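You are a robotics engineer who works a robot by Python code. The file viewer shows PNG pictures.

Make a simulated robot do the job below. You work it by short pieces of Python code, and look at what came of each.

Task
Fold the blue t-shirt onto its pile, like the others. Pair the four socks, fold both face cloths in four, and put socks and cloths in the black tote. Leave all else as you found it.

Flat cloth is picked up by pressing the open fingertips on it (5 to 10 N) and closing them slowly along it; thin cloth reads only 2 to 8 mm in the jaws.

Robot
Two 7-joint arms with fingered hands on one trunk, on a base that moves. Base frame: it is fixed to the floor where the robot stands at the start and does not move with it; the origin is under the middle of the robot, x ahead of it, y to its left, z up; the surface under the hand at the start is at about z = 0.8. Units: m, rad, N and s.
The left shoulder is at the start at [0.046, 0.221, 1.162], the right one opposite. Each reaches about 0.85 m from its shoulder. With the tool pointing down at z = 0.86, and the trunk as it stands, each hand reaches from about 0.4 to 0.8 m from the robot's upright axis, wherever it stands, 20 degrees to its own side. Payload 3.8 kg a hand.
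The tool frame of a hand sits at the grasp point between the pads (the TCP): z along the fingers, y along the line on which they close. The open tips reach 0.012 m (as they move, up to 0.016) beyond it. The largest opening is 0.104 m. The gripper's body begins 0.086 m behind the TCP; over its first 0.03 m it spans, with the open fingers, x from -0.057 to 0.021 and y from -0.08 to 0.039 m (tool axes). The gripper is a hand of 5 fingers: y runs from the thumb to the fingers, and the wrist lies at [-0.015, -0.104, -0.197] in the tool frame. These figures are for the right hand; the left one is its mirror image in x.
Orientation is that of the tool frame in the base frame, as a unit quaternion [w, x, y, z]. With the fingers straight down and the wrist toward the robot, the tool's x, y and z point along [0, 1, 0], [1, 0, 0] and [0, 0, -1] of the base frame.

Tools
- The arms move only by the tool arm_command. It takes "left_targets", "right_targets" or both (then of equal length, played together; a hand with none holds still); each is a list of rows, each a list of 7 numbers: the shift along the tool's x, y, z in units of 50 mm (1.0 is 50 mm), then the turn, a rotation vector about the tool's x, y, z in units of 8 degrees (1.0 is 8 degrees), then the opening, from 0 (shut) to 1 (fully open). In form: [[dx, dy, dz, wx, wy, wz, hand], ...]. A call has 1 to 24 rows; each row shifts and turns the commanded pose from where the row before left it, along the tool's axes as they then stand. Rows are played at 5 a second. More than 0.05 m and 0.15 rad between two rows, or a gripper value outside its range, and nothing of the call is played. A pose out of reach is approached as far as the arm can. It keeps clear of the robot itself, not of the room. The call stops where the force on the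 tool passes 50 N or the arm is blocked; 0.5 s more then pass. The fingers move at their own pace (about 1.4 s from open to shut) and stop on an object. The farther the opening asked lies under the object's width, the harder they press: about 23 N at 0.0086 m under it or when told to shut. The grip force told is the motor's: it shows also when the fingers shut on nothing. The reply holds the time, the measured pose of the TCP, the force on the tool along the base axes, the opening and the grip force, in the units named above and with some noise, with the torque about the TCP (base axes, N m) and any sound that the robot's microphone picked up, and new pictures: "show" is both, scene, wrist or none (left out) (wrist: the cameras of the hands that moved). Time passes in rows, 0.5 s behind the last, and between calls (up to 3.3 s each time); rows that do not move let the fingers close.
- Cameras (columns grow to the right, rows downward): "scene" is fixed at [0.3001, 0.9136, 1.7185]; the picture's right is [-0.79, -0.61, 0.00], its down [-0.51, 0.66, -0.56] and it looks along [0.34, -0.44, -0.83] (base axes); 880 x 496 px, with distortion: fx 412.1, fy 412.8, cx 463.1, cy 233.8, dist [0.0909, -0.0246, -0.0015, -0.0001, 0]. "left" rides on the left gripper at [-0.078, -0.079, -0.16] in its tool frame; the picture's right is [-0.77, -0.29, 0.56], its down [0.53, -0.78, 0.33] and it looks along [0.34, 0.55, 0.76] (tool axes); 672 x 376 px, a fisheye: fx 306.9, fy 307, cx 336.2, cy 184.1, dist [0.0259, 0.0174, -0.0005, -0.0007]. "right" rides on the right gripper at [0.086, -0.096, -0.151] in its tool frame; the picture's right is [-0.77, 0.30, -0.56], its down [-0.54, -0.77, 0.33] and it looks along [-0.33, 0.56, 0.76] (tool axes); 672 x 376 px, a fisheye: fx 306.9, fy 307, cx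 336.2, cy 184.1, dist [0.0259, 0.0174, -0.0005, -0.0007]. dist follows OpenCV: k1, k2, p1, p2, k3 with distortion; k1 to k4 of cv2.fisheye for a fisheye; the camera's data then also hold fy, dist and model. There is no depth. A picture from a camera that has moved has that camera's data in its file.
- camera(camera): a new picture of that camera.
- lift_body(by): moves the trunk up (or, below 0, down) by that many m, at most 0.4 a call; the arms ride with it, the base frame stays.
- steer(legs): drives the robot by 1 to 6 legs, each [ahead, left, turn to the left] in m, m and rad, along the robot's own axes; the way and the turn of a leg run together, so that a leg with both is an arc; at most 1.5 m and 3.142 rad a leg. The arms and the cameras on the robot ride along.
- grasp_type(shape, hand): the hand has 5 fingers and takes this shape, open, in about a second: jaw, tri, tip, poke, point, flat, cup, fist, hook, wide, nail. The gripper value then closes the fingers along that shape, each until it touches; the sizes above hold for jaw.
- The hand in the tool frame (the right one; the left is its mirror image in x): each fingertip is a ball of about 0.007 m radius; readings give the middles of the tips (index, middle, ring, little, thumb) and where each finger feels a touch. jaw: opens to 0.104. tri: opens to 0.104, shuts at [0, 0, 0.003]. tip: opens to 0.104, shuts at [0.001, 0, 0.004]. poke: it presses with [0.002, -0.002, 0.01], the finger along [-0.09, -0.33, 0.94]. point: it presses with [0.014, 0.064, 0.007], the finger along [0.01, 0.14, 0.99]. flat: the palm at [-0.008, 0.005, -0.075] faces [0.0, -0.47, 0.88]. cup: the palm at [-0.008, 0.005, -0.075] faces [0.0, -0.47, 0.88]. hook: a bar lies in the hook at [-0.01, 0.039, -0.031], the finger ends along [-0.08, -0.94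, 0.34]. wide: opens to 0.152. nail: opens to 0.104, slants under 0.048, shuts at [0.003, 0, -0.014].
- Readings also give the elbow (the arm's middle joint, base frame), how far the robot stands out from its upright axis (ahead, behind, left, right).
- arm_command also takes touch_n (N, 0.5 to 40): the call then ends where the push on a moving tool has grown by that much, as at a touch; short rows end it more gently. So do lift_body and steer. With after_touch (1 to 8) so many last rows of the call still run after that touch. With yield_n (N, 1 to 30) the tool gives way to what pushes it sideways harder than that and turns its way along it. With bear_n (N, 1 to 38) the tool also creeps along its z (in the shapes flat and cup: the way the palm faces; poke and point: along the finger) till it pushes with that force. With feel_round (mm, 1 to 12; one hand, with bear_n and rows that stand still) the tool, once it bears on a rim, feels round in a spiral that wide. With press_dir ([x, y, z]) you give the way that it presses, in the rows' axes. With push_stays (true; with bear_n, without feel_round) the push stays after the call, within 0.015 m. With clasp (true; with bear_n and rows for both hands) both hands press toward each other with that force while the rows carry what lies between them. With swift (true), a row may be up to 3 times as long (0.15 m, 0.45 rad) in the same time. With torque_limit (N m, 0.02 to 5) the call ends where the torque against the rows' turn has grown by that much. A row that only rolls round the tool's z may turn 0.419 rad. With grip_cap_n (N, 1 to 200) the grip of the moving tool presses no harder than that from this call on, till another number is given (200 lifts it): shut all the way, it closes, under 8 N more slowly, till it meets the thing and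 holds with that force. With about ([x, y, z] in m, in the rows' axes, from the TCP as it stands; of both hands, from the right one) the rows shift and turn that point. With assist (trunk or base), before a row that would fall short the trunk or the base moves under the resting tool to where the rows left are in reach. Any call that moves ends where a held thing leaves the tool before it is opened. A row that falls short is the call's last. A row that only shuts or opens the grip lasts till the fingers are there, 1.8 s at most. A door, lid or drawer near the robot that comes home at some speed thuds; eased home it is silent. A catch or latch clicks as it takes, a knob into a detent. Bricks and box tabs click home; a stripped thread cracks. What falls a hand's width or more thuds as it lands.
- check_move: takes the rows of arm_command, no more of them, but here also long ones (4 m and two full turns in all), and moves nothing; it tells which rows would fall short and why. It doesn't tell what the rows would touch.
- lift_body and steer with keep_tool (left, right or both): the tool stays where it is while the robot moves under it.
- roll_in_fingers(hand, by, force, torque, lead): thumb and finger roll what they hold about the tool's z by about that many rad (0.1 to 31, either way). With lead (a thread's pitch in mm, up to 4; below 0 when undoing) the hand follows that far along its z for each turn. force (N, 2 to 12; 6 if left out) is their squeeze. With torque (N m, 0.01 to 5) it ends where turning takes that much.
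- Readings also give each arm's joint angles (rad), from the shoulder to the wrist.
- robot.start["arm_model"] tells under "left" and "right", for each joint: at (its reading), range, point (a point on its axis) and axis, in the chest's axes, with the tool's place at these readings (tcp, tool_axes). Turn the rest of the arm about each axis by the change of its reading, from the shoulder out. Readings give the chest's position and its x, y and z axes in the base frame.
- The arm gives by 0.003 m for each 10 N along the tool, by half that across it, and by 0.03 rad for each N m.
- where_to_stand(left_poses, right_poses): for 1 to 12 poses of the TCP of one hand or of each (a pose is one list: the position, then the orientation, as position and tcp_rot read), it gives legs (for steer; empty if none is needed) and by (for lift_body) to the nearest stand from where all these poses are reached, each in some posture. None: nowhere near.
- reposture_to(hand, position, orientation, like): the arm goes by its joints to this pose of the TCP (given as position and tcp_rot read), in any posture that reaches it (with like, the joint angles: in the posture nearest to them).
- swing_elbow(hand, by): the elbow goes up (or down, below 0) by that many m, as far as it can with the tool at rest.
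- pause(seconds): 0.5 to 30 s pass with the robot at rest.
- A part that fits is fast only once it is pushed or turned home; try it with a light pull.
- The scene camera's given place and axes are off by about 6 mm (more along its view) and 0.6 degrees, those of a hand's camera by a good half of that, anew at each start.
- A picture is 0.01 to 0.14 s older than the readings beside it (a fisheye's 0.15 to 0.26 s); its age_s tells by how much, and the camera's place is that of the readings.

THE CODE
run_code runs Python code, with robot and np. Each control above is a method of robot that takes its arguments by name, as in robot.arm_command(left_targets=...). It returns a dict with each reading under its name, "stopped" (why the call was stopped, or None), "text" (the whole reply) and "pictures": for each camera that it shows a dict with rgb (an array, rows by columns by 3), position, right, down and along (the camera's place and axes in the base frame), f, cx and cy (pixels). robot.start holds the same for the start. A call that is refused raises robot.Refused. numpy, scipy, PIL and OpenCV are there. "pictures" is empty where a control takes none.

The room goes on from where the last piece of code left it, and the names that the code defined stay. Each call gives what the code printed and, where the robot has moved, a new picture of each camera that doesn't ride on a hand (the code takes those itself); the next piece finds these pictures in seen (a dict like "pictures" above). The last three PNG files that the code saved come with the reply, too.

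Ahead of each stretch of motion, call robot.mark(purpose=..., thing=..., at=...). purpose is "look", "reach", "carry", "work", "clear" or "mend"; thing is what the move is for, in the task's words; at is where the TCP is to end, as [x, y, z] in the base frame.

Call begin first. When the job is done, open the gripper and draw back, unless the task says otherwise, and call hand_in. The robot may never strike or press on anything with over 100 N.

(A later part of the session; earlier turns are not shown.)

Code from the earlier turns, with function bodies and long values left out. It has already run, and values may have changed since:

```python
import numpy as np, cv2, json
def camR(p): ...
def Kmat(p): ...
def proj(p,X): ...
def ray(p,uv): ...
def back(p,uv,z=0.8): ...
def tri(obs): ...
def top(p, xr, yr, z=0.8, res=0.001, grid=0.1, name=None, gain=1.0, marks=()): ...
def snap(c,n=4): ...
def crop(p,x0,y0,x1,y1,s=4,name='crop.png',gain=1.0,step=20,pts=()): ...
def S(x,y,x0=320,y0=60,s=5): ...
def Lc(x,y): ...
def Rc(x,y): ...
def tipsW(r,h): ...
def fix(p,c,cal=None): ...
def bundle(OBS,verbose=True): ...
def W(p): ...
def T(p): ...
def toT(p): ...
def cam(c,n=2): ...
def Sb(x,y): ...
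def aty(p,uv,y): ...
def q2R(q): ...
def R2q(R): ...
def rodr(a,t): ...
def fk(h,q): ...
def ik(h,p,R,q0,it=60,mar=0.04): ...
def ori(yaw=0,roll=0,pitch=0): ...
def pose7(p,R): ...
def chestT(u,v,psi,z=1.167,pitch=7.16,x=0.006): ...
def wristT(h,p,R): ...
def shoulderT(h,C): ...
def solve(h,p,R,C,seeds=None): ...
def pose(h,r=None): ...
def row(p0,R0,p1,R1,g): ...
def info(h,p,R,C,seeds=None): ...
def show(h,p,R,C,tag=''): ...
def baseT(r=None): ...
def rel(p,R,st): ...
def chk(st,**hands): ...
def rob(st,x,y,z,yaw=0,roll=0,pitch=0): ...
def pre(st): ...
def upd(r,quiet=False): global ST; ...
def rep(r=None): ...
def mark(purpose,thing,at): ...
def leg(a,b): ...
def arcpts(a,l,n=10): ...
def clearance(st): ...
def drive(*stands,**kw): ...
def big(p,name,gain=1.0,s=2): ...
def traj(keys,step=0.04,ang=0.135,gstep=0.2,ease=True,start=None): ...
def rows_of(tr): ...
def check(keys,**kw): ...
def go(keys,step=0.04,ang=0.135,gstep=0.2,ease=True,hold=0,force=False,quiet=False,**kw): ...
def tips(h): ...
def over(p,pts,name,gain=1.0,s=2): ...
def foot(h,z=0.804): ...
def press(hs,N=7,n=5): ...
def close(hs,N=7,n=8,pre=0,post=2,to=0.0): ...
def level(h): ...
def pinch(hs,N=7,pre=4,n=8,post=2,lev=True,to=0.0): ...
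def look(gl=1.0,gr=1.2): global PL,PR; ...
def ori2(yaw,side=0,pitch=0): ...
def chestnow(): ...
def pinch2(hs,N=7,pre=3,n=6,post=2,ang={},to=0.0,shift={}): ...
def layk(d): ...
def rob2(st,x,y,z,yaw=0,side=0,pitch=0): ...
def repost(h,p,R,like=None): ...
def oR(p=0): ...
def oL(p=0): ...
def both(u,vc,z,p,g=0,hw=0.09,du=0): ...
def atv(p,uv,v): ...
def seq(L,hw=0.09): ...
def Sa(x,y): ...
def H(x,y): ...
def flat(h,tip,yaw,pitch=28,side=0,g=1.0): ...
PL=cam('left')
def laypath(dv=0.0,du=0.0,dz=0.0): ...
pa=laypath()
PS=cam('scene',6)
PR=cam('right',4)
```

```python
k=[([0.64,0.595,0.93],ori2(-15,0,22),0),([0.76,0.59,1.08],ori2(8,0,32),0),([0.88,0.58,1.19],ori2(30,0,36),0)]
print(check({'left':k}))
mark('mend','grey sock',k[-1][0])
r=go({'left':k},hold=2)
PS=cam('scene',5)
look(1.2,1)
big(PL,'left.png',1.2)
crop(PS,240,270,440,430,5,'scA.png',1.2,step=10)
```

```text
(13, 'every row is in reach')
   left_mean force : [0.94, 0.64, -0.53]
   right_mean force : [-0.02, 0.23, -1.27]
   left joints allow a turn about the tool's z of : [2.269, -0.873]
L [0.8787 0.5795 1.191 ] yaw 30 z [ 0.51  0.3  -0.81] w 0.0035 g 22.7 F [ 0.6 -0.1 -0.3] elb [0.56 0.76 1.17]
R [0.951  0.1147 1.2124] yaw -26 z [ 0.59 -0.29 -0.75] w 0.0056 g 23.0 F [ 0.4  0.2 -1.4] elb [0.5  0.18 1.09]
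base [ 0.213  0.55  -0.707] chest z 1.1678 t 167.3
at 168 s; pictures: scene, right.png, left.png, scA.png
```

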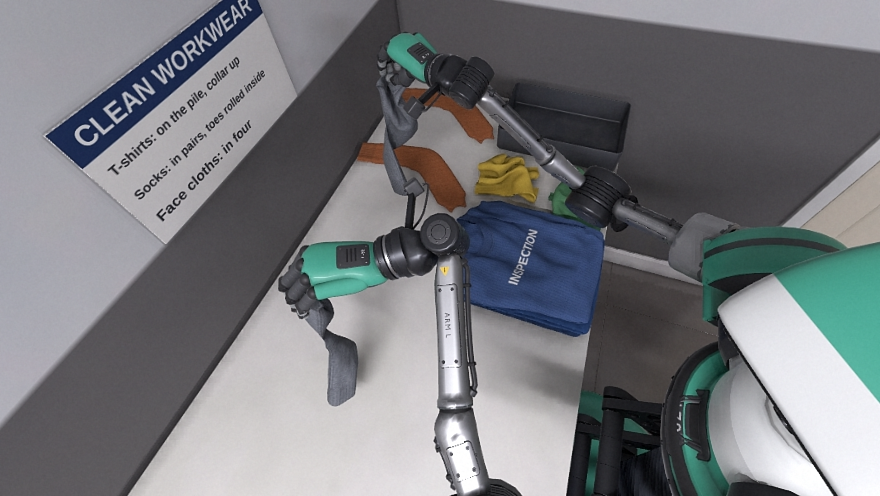

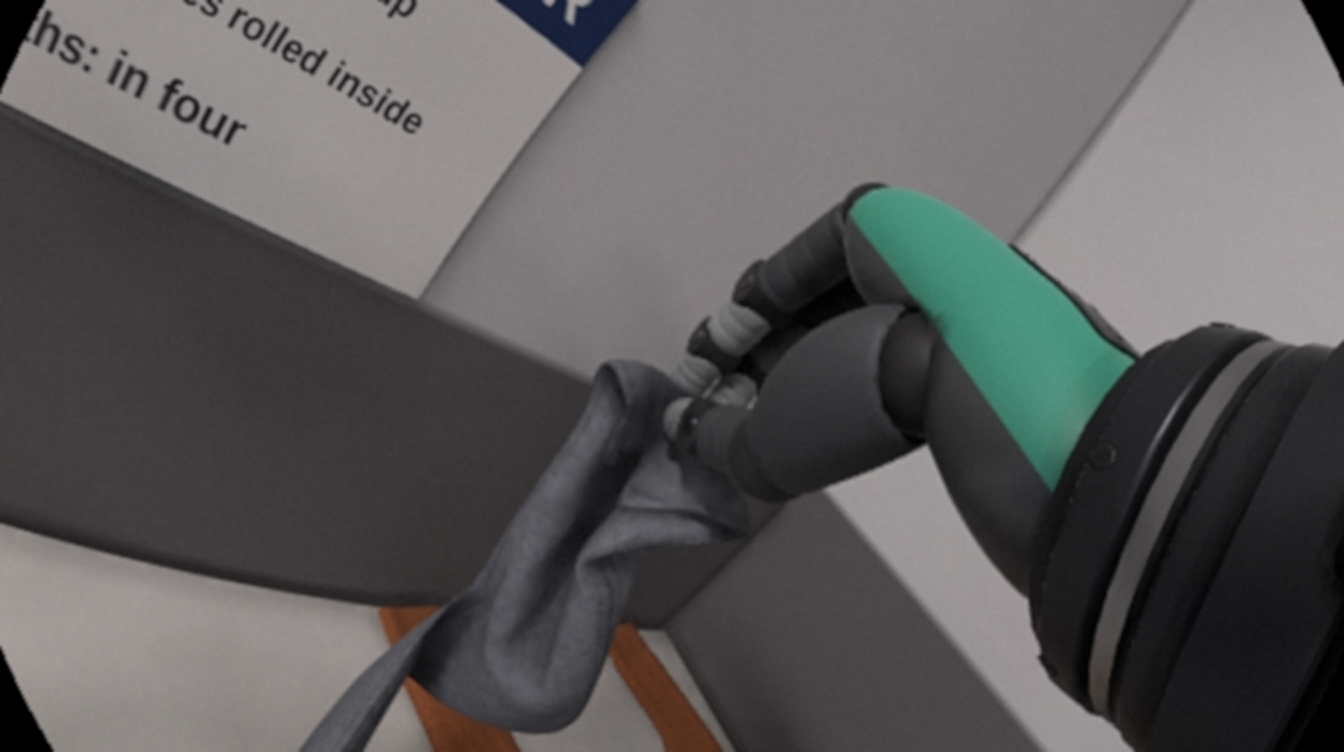

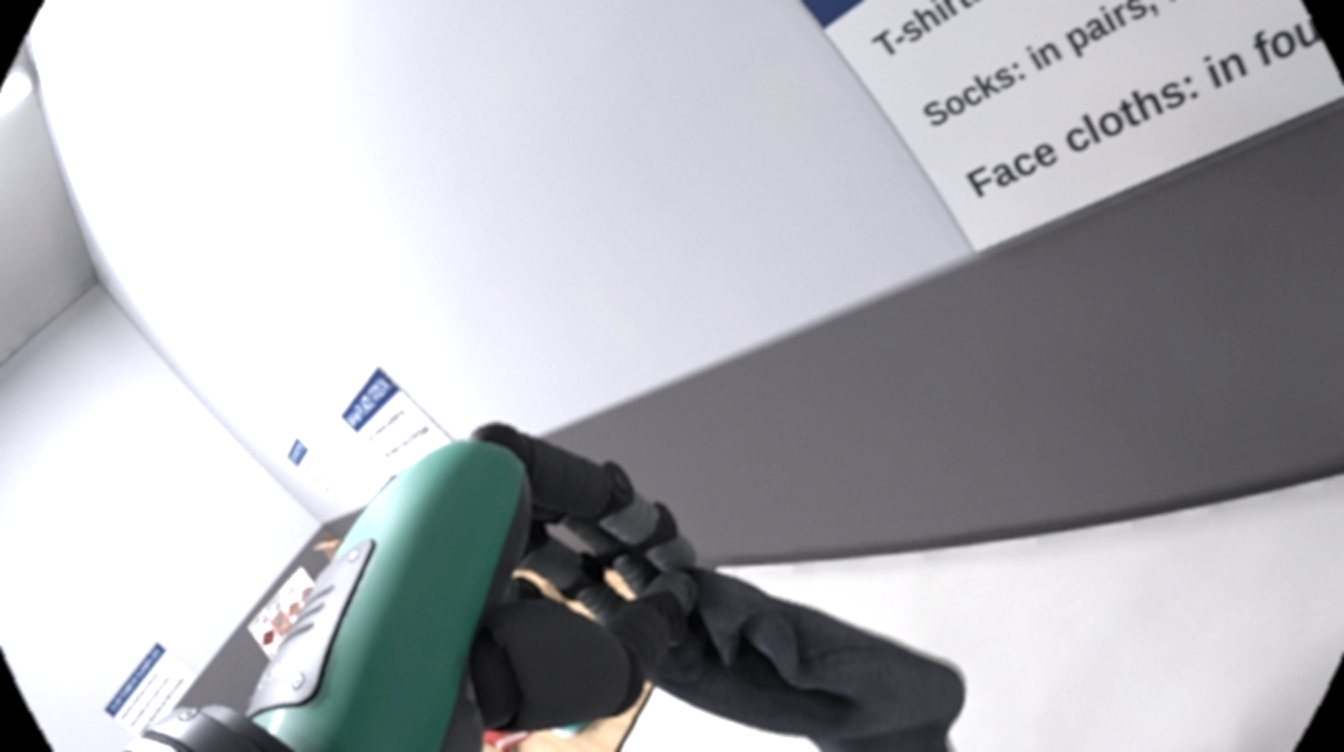

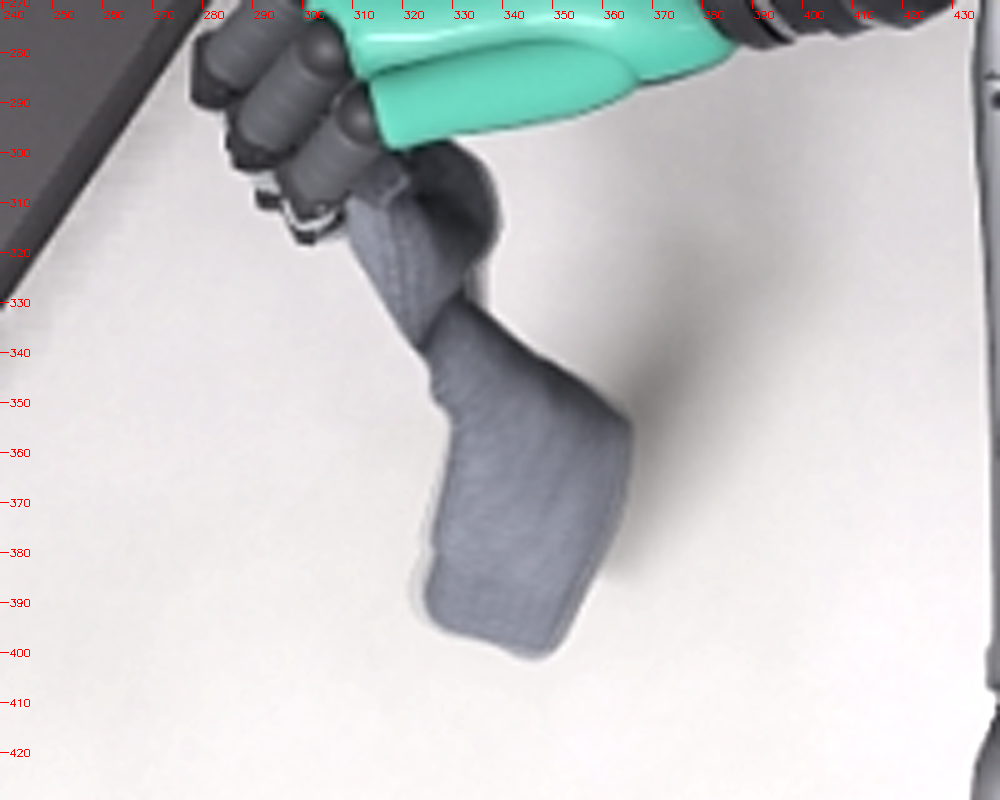

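```python
import time
ims=[]
for i in range(4):
    p=cam('scene',1); ims.append(p)
from PIL import Image
Wd=[]
for p in ims:
    a=np.asarray(p['rgb'])[270:420,270:390].astype(np.uint8)
    Wd.append(np.array(Image.fromarray(a).resize((480,600),Image.BICUBIC)))
Image.fromarray(np.hstack(Wd)).save('seq.png')
PS=ims[-1]
crop(PS,240,270,440,430,5,'scA.png',1.2,step=10)
for uv in [(325,393),(349,401),(366,356),(330,352)]:
    print(uv,[back(PS,uv,z).round(3) for z in (0.82,0.85,0.95)])
print(proj(PS,np.array([[0.88,0.58,0.83],[0.88,0.58,1.0],[0.88,0.58,1.19]])))
```

```text
(325, 393) [array([0.93 , 0.643, 0.82 ]), array([0.919, 0.647, 0.85 ]), array([0.881, 0.66 , 0.95 ])]
(349, 401) [array([0.876, 0.643, 0.82 ]), array([0.867, 0.647, 0.85 ]), array([0.835, 0.66 , 0.95 ])]
(366, 356) [array([0.884, 0.549, 0.82 ]), array([0.874, 0.556, 0.85 ]), array([0.841, 0.58 , 0.95 ])]
(330, 352) [array([0.963, 0.565, 0.82 ]), array([0.95 , 0.571, 0.85 ]), array([0.909, 0.593, 0.95 ])]
[[360.31313472 368.941315  ]
 [340.702484   340.51331202]
 [307.43078966 292.98199685]]
at 170 s; pictures: seq.png, scA.png
```

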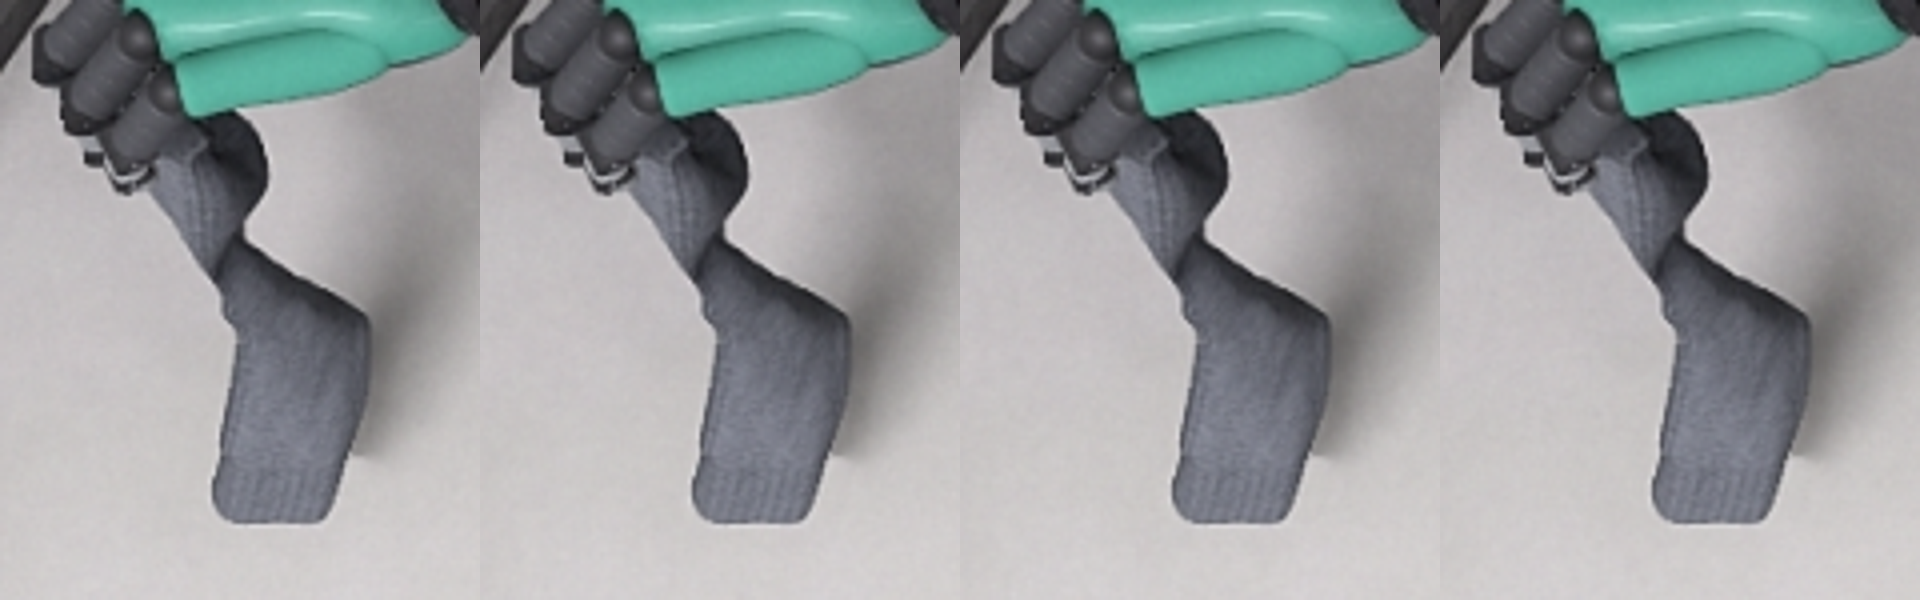

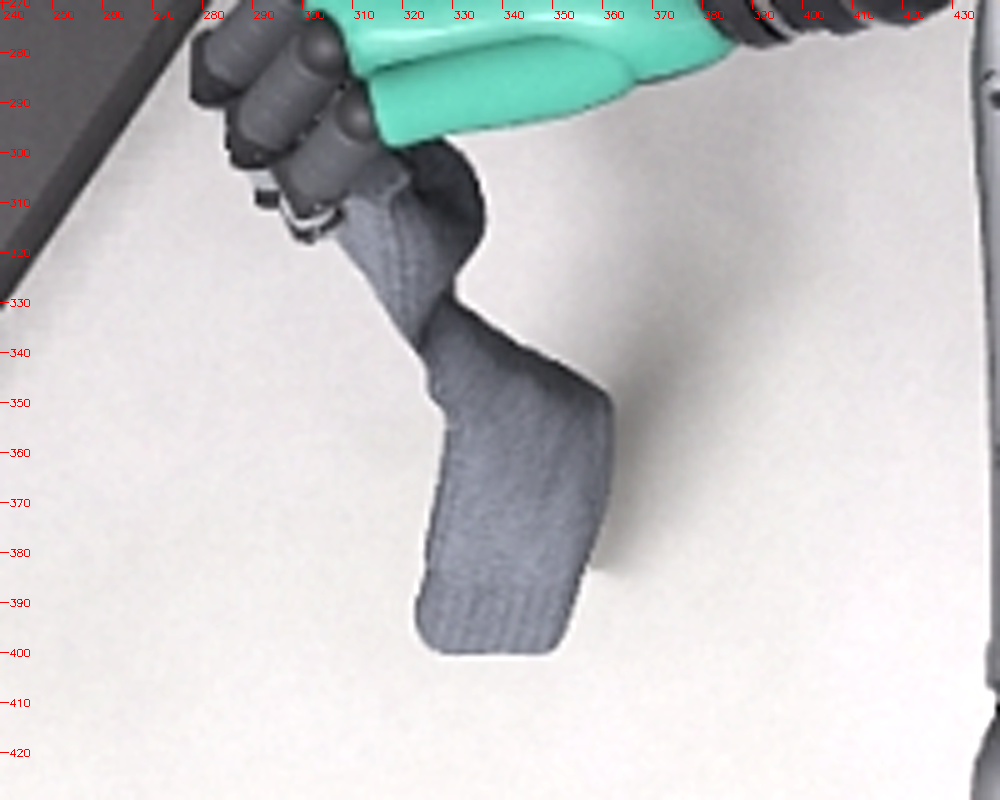

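```python
for (p,y,s,pi) in [((0.93,0.66,1.185),70,-30,15),((0.93,0.62,1.185),70,-35,15),((0.95,0.66,1.185),80,-40,10),((0.95,0.62,1.185),90,-45,5),((0.95,0.62,1.185),100,-45,0),((0.95,0.62,1.185),110,-45,0),((0.95,0.62,1.185),90,-55,5)]:
    print(p,y,s,pi,check({'left':[(p,ori2(y,s,pi),0)]}))
```

```text
(0.93, 0.66, 1.185) 70 -30 15 (7, 'every row is in reach')
(0.93, 0.62, 1.185) 70 -35 15 (7, 'every row is in reach')
(0.95, 0.66, 1.185) 80 -40 10 (9, 'every row is in reach')
(0.95, 0.62, 1.185) 90 -45 5 (10, 'every row is in reach')
(0.95, 0.62, 1.185) 100 -45 0 (11, 'left hand would fall short: row 9, 10, 11 (row 9: the arm is stretched; short by 0.004 m and 0.052 rad; no clear posture reaches the last pose from here; it does with the base 0.1 m ahead and 0.0 to the left; it does with the tool turned by [-0.332, -0.175, -0.367] rad about the base axes; with assist the robot looks for a place from which the rows are in reach)')
(0.95, 0.62, 1.185) 110 -45 0 (12, 'left hand would fall short: row 8, 9, 10, 11, 12 (row 8: joint 2 at its end (1 is at the shoulder); short by 0.004 m and 0.052 rad; no clear posture reaches the last pose from here; it does with the base 0.2 m ahead and 0.0 to the left; it does with the tool turned by [0.035, -0.454, -0.262] rad about the base axes; with assist the robot looks for a place from which the rows are in reach)')
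(0.95, 0.62, 1.185) 90 -55 5 (10, 'every row is in reach')
at 170 s; pictures: scene
```

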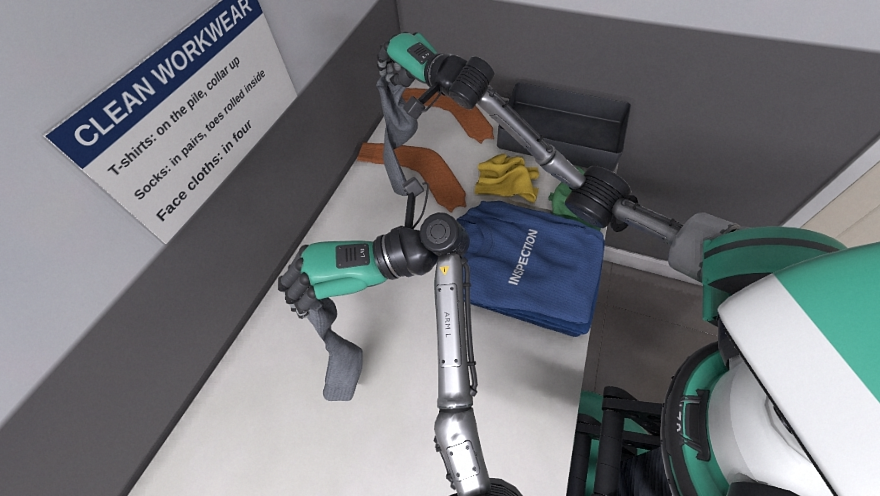

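```python
k=[((0.95,0.61,1.195),ori2(88,-42,8),0)]
mark('mend','grey sock',k[-1][0])
r=go({'left':k},ang=0.11)
PS=cam('scene',2)
look(1.2,1)
big(PL,'left.png',1.2)
crop(PS,200,250,440,430,4,'scA.png',1.2,step=10)
print(proj(PS,np.array([[0.95,0.61,0.83],[0.95,0.61,1.0],[0.95,0.61,1.19]])))
```

```text
NOT MOVED: 11 left hand would fall short: row 11 (row 11: joint 2 at its end (1 is at the shoulder); short by 0.005 m and 0.052 rad; no clear posture reaches the last pose from here; it does with the base 0.1 m ahead and 0.0 to the left; it does with the tool turned by [0.157, -0.489, -0.07] rad about the base axes; with assist the robot looks for a place from which the rows are in reach)
[[323.41890327 372.83533784]
 [296.50602471 344.94065999]
 [250.46407363 298.03199163]]
at 170 s; pictures: scene, right.png, left.png, scA.png
```

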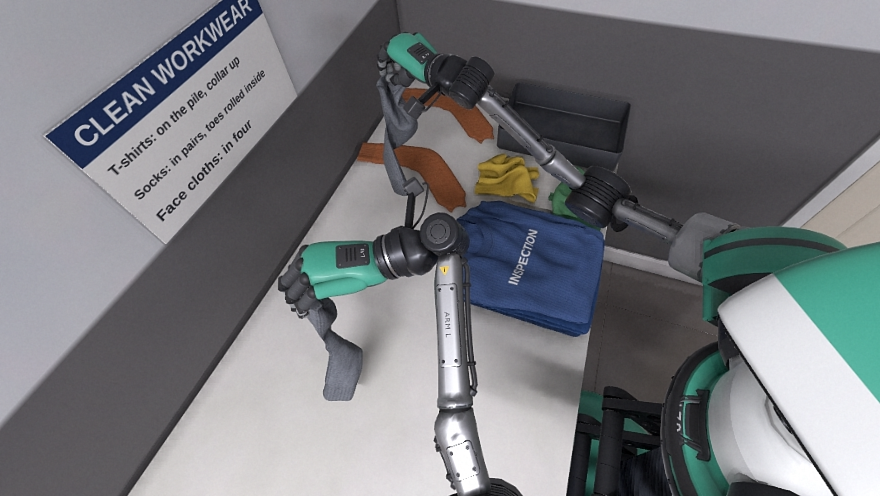

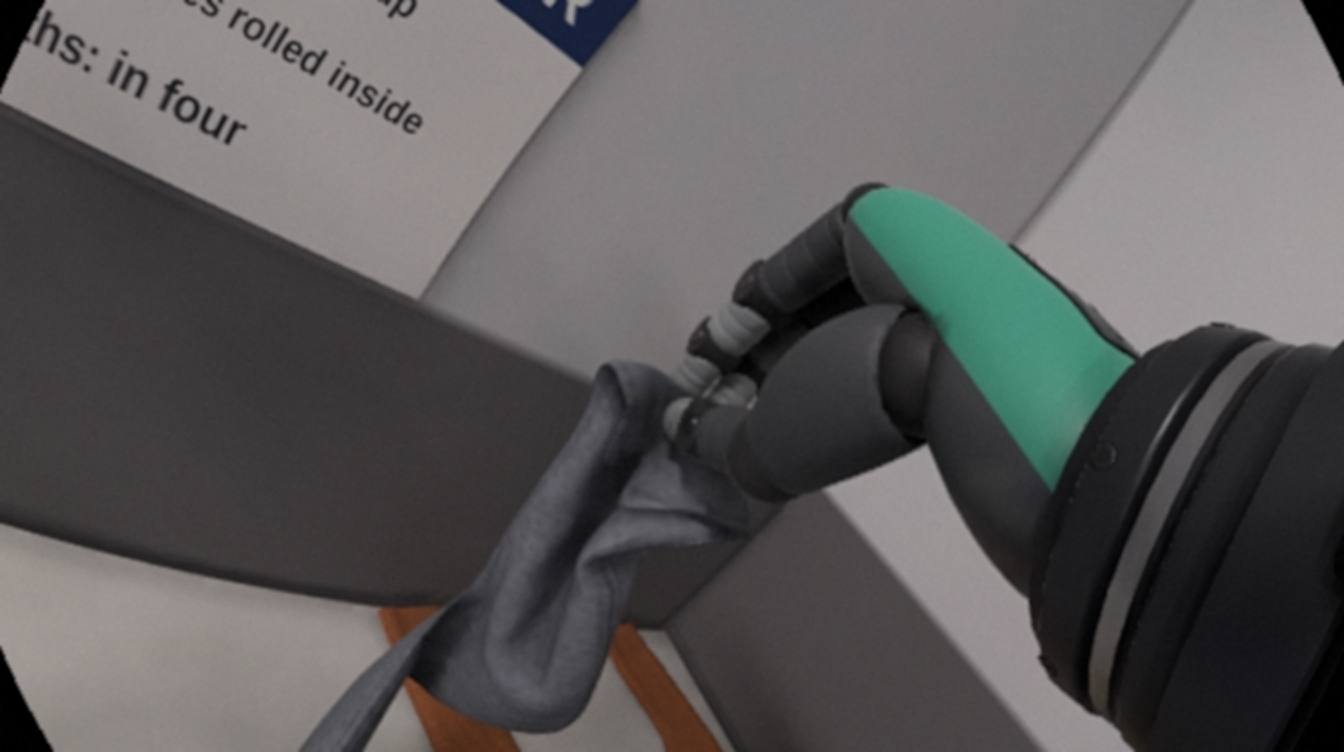

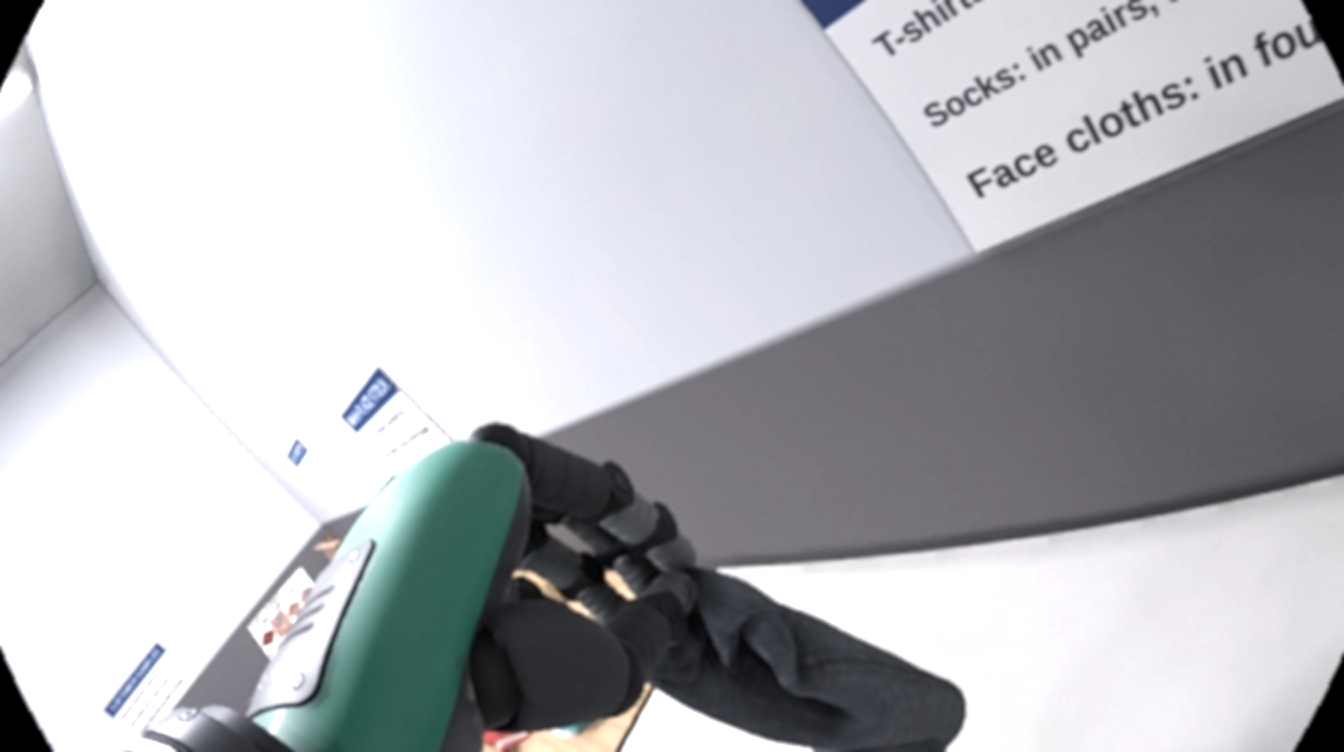

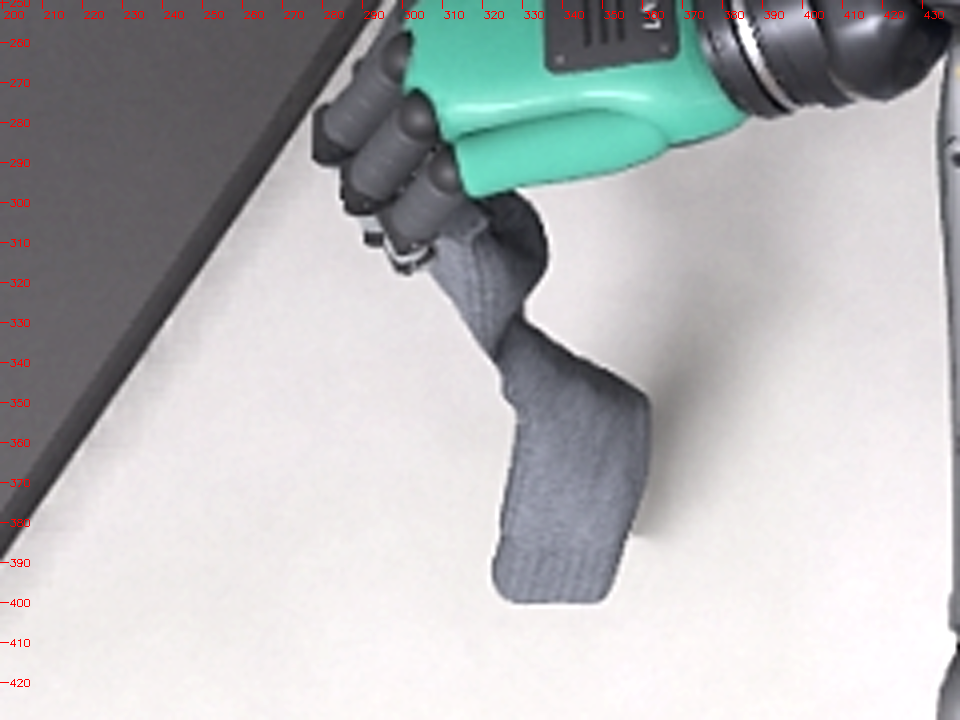

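```python
k=[((0.95,0.63,1.19),ori2(85,-45,5),0)]
mark('mend','grey sock',k[-1][0])
r=go({'left':k},ang=0.11)
PS=cam('scene',2)
crop(PS,200,250,440,430,4,'scA.png',1.2,step=10)
print(proj(PS,np.array([[0.95,0.63,0.83],[0.95,0.63,1.0],[0.95,0.63,1.19]])))
```

```text
left joints allow a turn about the tool's z of : [2.094, -0.175]
L [0.9514 0.6286 1.1906] yaw 85 z [ 0.71 -0.   -0.71] w 0.0035 g 23.4 F [ 1.   0.1 -0.9] elb [0.55 0.72 1.21]
R [0.9511 0.114  1.2124] yaw -26 z [ 0.59 -0.29 -0.75] w 0.0056 g 23.1 F [-0.1 -0.2 -0.9] elb [0.5  0.18 1.09]
base [ 0.213  0.55  -0.707] chest z 1.1674 t 172.9
[[318.47964936 382.34805874]
 [290.18796376 355.80689289]
 [241.47767185 310.9107231 ]]
at 173 s; pictures: scene, scA.png
```

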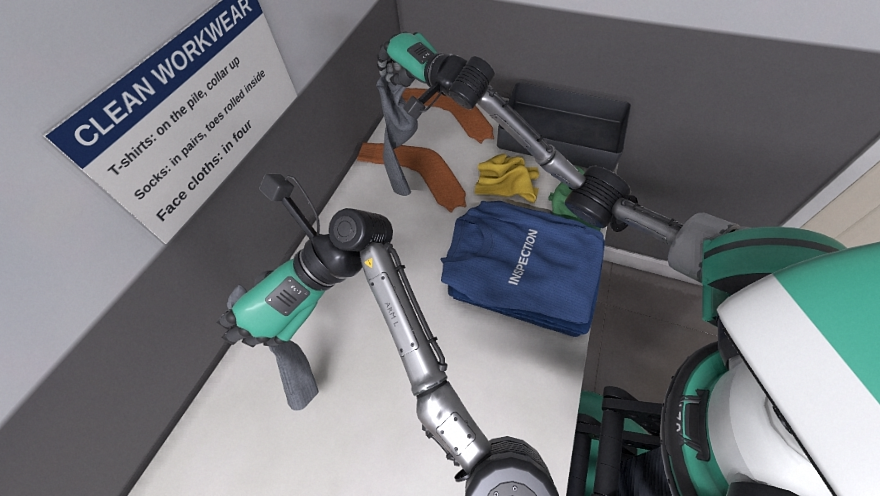

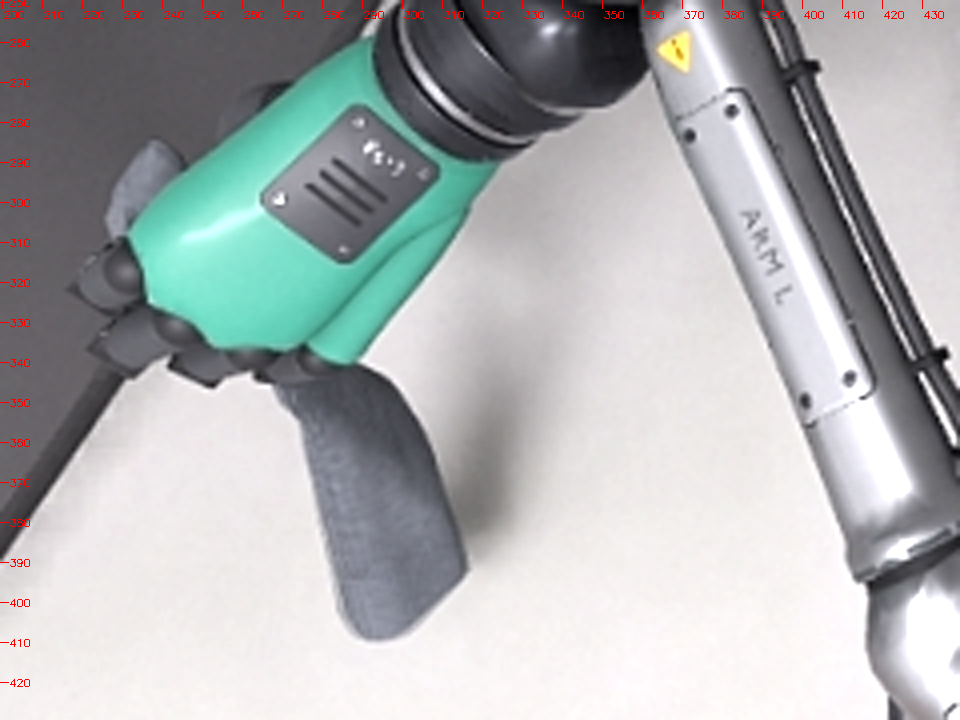

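```python
p=cam('scene',1)
k=[((0.875,0.695,1.157),ori2(82,-43,7),0),((0.79,0.755,1.085),ori2(55,-30,15),0),((0.70,0.755,1.03),ori2(18,-14,24),0),((0.645,0.68,1.005),ori2(-8,-4,26),0)]
mark('mend','grey sock',k[-1][0])
r=go({'left':k},step=0.046,ease=False)
PS=cam('scene',3)
top(PS,(0.5,1.05),(0.4,0.85),0.8,0.0007,0.05,'top.png',1.0)
PL=cam('left',2); big(PL,'left.png',1.1)
```

```text
NOT MOVED: 14 left hand would fall short: row 12, 13, 14 (row 12: joint 4 at its end (1 is at the shoulder); short by 0.02 m and 0.105 rad; the last pose is in reach with the trunk moved by 0.1 m; with assist the robot looks for a place from which the rows are in reach)
at 176 s; pictures: scene, top.png, left.png
```

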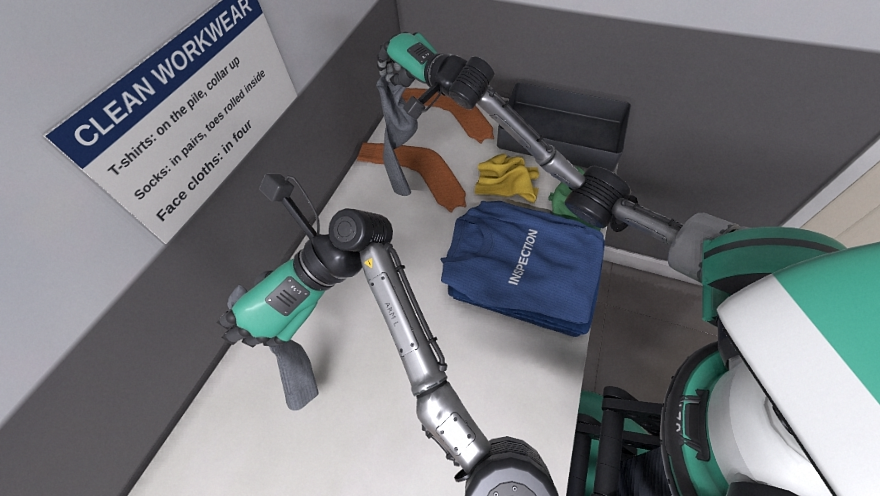

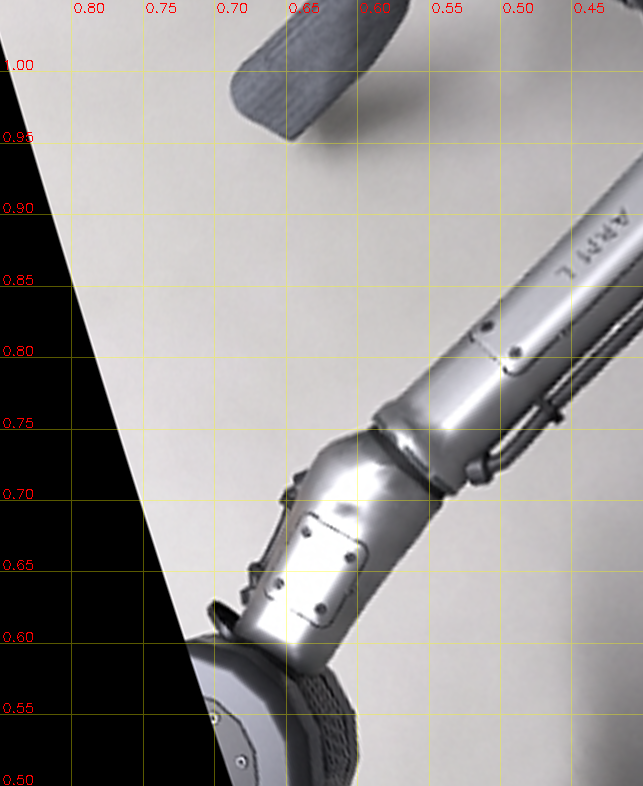

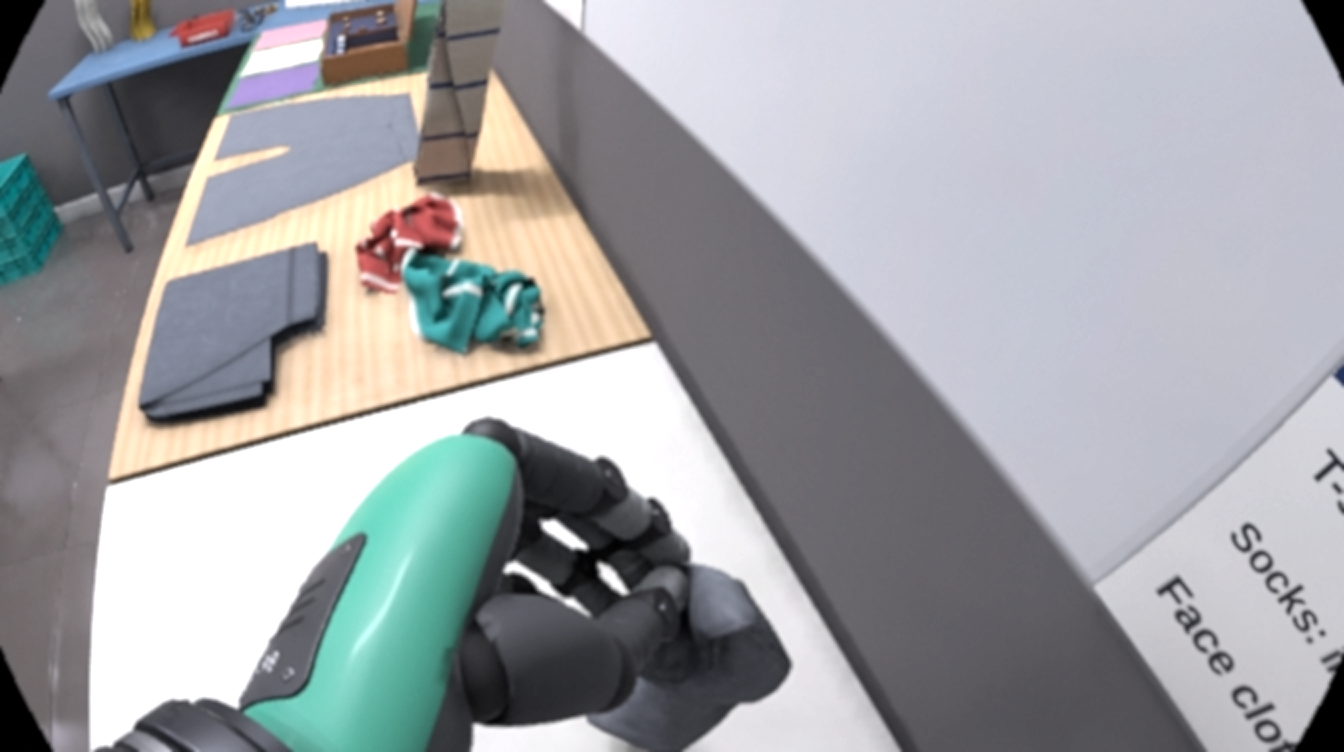

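```python
k=[((0.88,0.695,1.157),ori2(82,-43,7),0),((0.80,0.755,1.085),ori2(55,-30,12),0),((0.725,0.745,1.03),ori2(18,-14,16),0),((0.675,0.655,1.005),ori2(-8,-4,16),0)]
mark('mend','grey sock',k[-1][0])
r=go({'left':k},step=0.046,ease=False)
if r:
    PS=cam('scene',3)
    top(PS,(0.5,1.05),(0.4,0.85),0.8,0.0007,0.05,'top.png',1.0)
    PL=cam('left',2); big(PL,'left.png',1.1)
```

```text
left joints allow a turn about the tool's z of : [4.189, -1.745]
L [0.6749 0.656  1.004 ] yaw -8 z [ 0.27 -0.11 -0.96] w 0.0035 g 23.2 F [-0.1 -0.1 -0.2] elb [0.42 1.01 1.12]
R [0.951  0.1149 1.2127] yaw -26 z [ 0.59 -0.29 -0.75] w 0.0056 g 22.9 F [ 0.3  0.2 -1. ] elb [0.5  0.18 1.09]
base [ 0.213  0.55  -0.707] chest z 1.1689 t 179.1
at 180 s; pictures: scene, top.png, left.png
```

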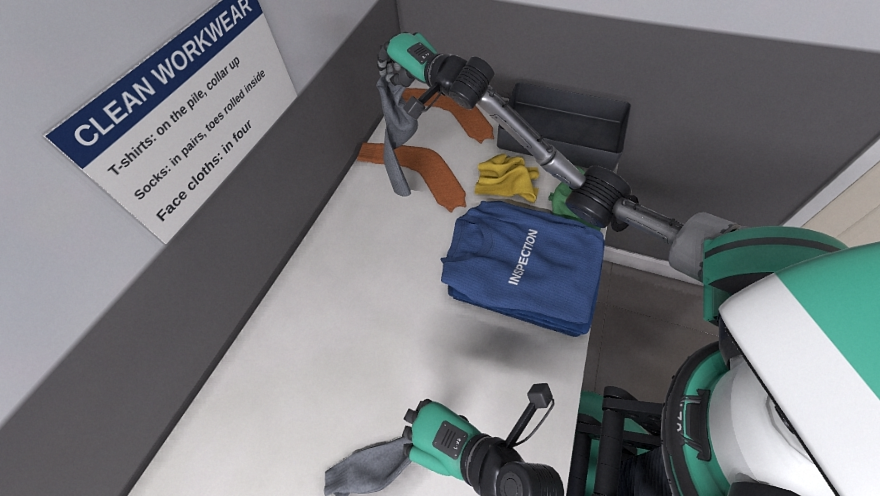

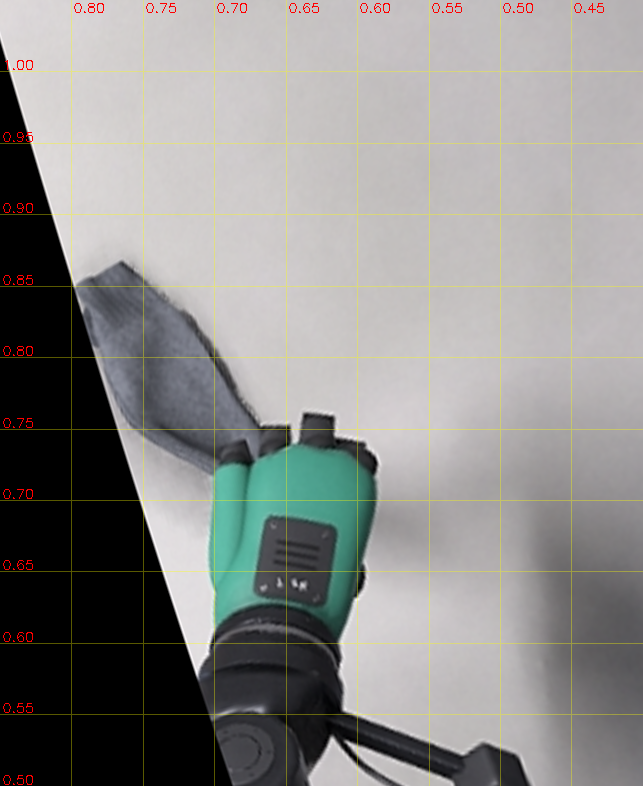

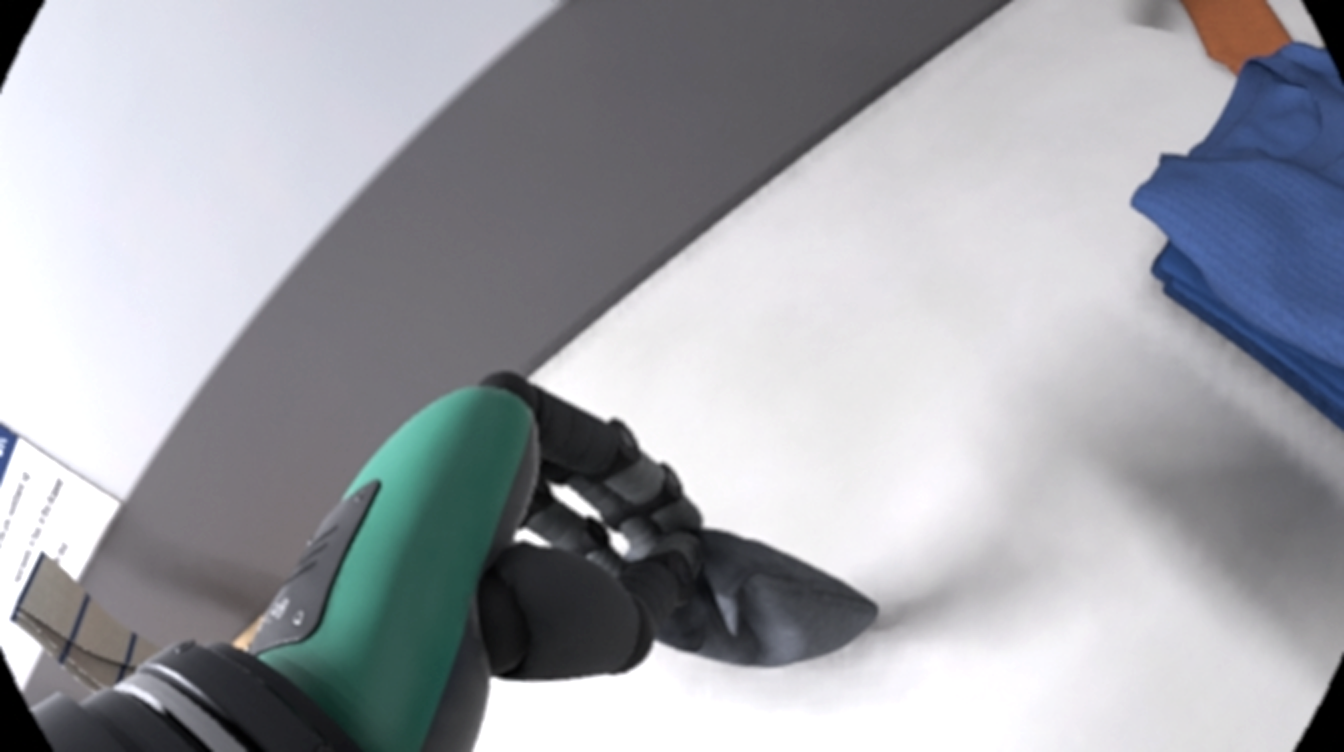

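```python
PS=cam('scene',8)
crop(PS,305,405,445,496,8,'scA.png',1.45,step=10)
PL=cam('left',5); crop(PL,290,240,470,360,6,'l.png',1.8,step=20)
```

```text
at 180 s; pictures: scA.png, l.png
```

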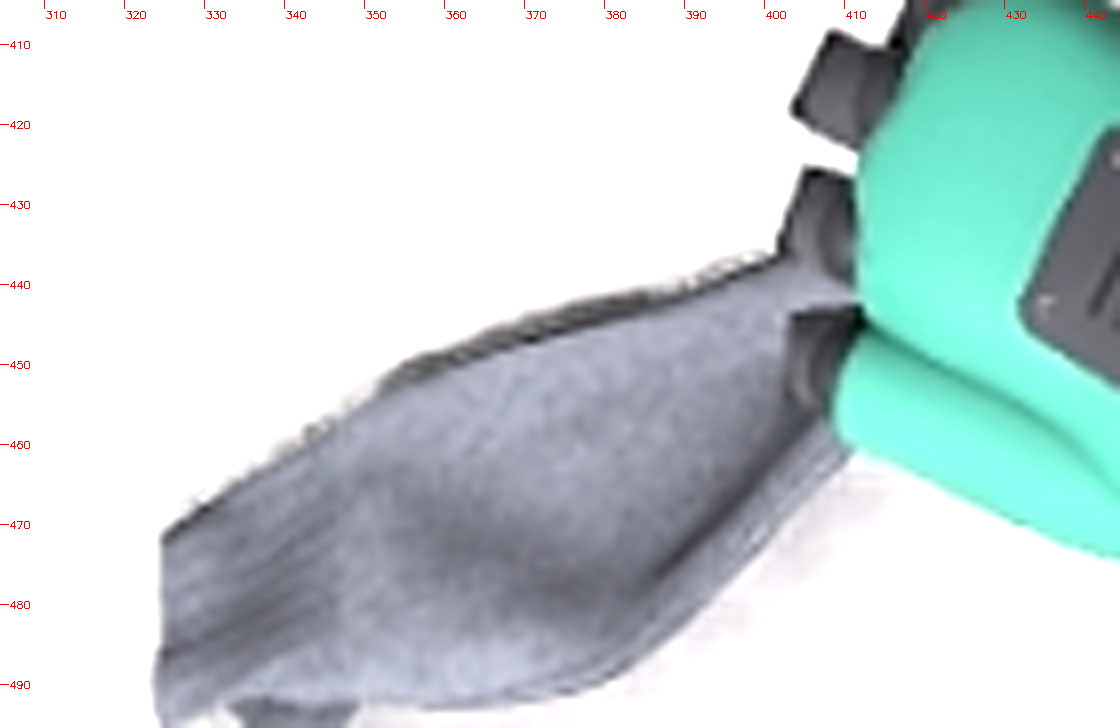

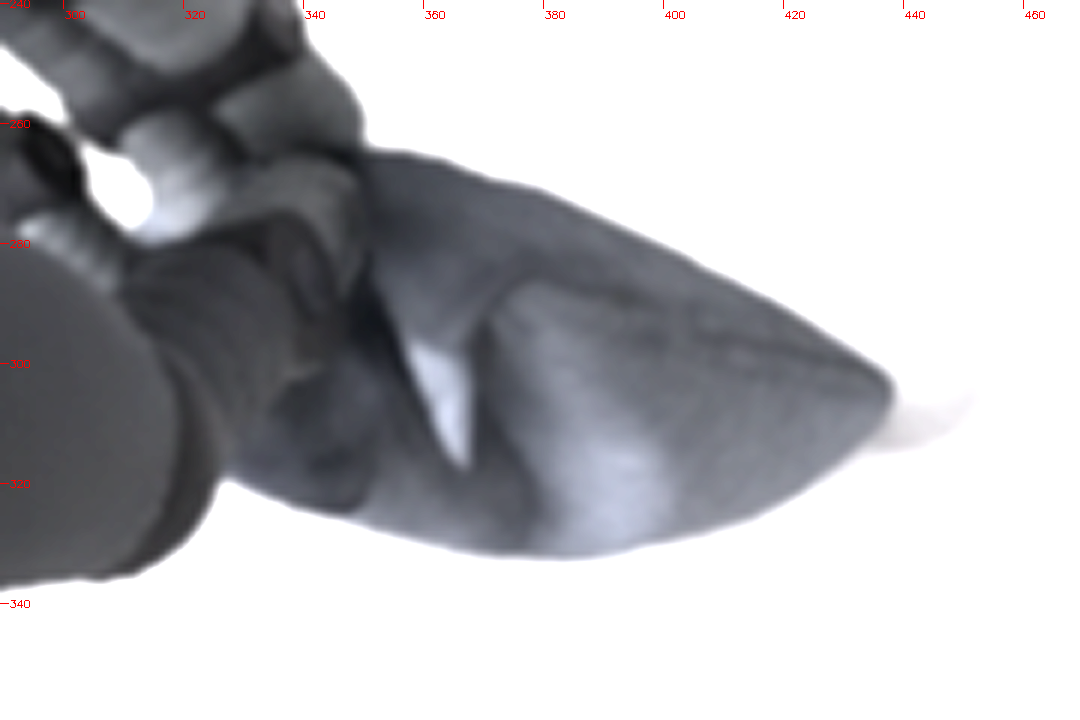

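```python
k=[((0.675,0.56,0.99),ori2(-4,0,16),0),((0.645,0.515,0.93),ori2(-4,0,16),0)]
mark('carry','grey sock',k[-1][0])
r=go({'left':k})
if r:
    PS=cam('scene',5)
    top(PS,(0.5,0.95),(0.4,0.8),0.8,0.0005,0.05,'top.png',1.1)
    PL=cam('left',2); big(PL,'left.png',1.1)
```

```text
left joints allow a turn about the tool's z of : [4.538, -1.222]
L [0.6449 0.5144 0.93  ] yaw -4 z [ 0.27 -0.02 -0.96] w 0.0035 g 22.9 F [-0.1 -0.1 -0.1] elb [0.52 0.87 1.07]
R [0.9509 0.1144 1.2125] yaw -26 z [ 0.59 -0.29 -0.75] w 0.0056 g 22.8 F [ 0.1  0.1 -0.9] elb [0.5  0.18 1.09]
base [ 0.213  0.55  -0.707] chest z 1.168 t 181.1
at 181 s; pictures: scene, top.png, left.png
```

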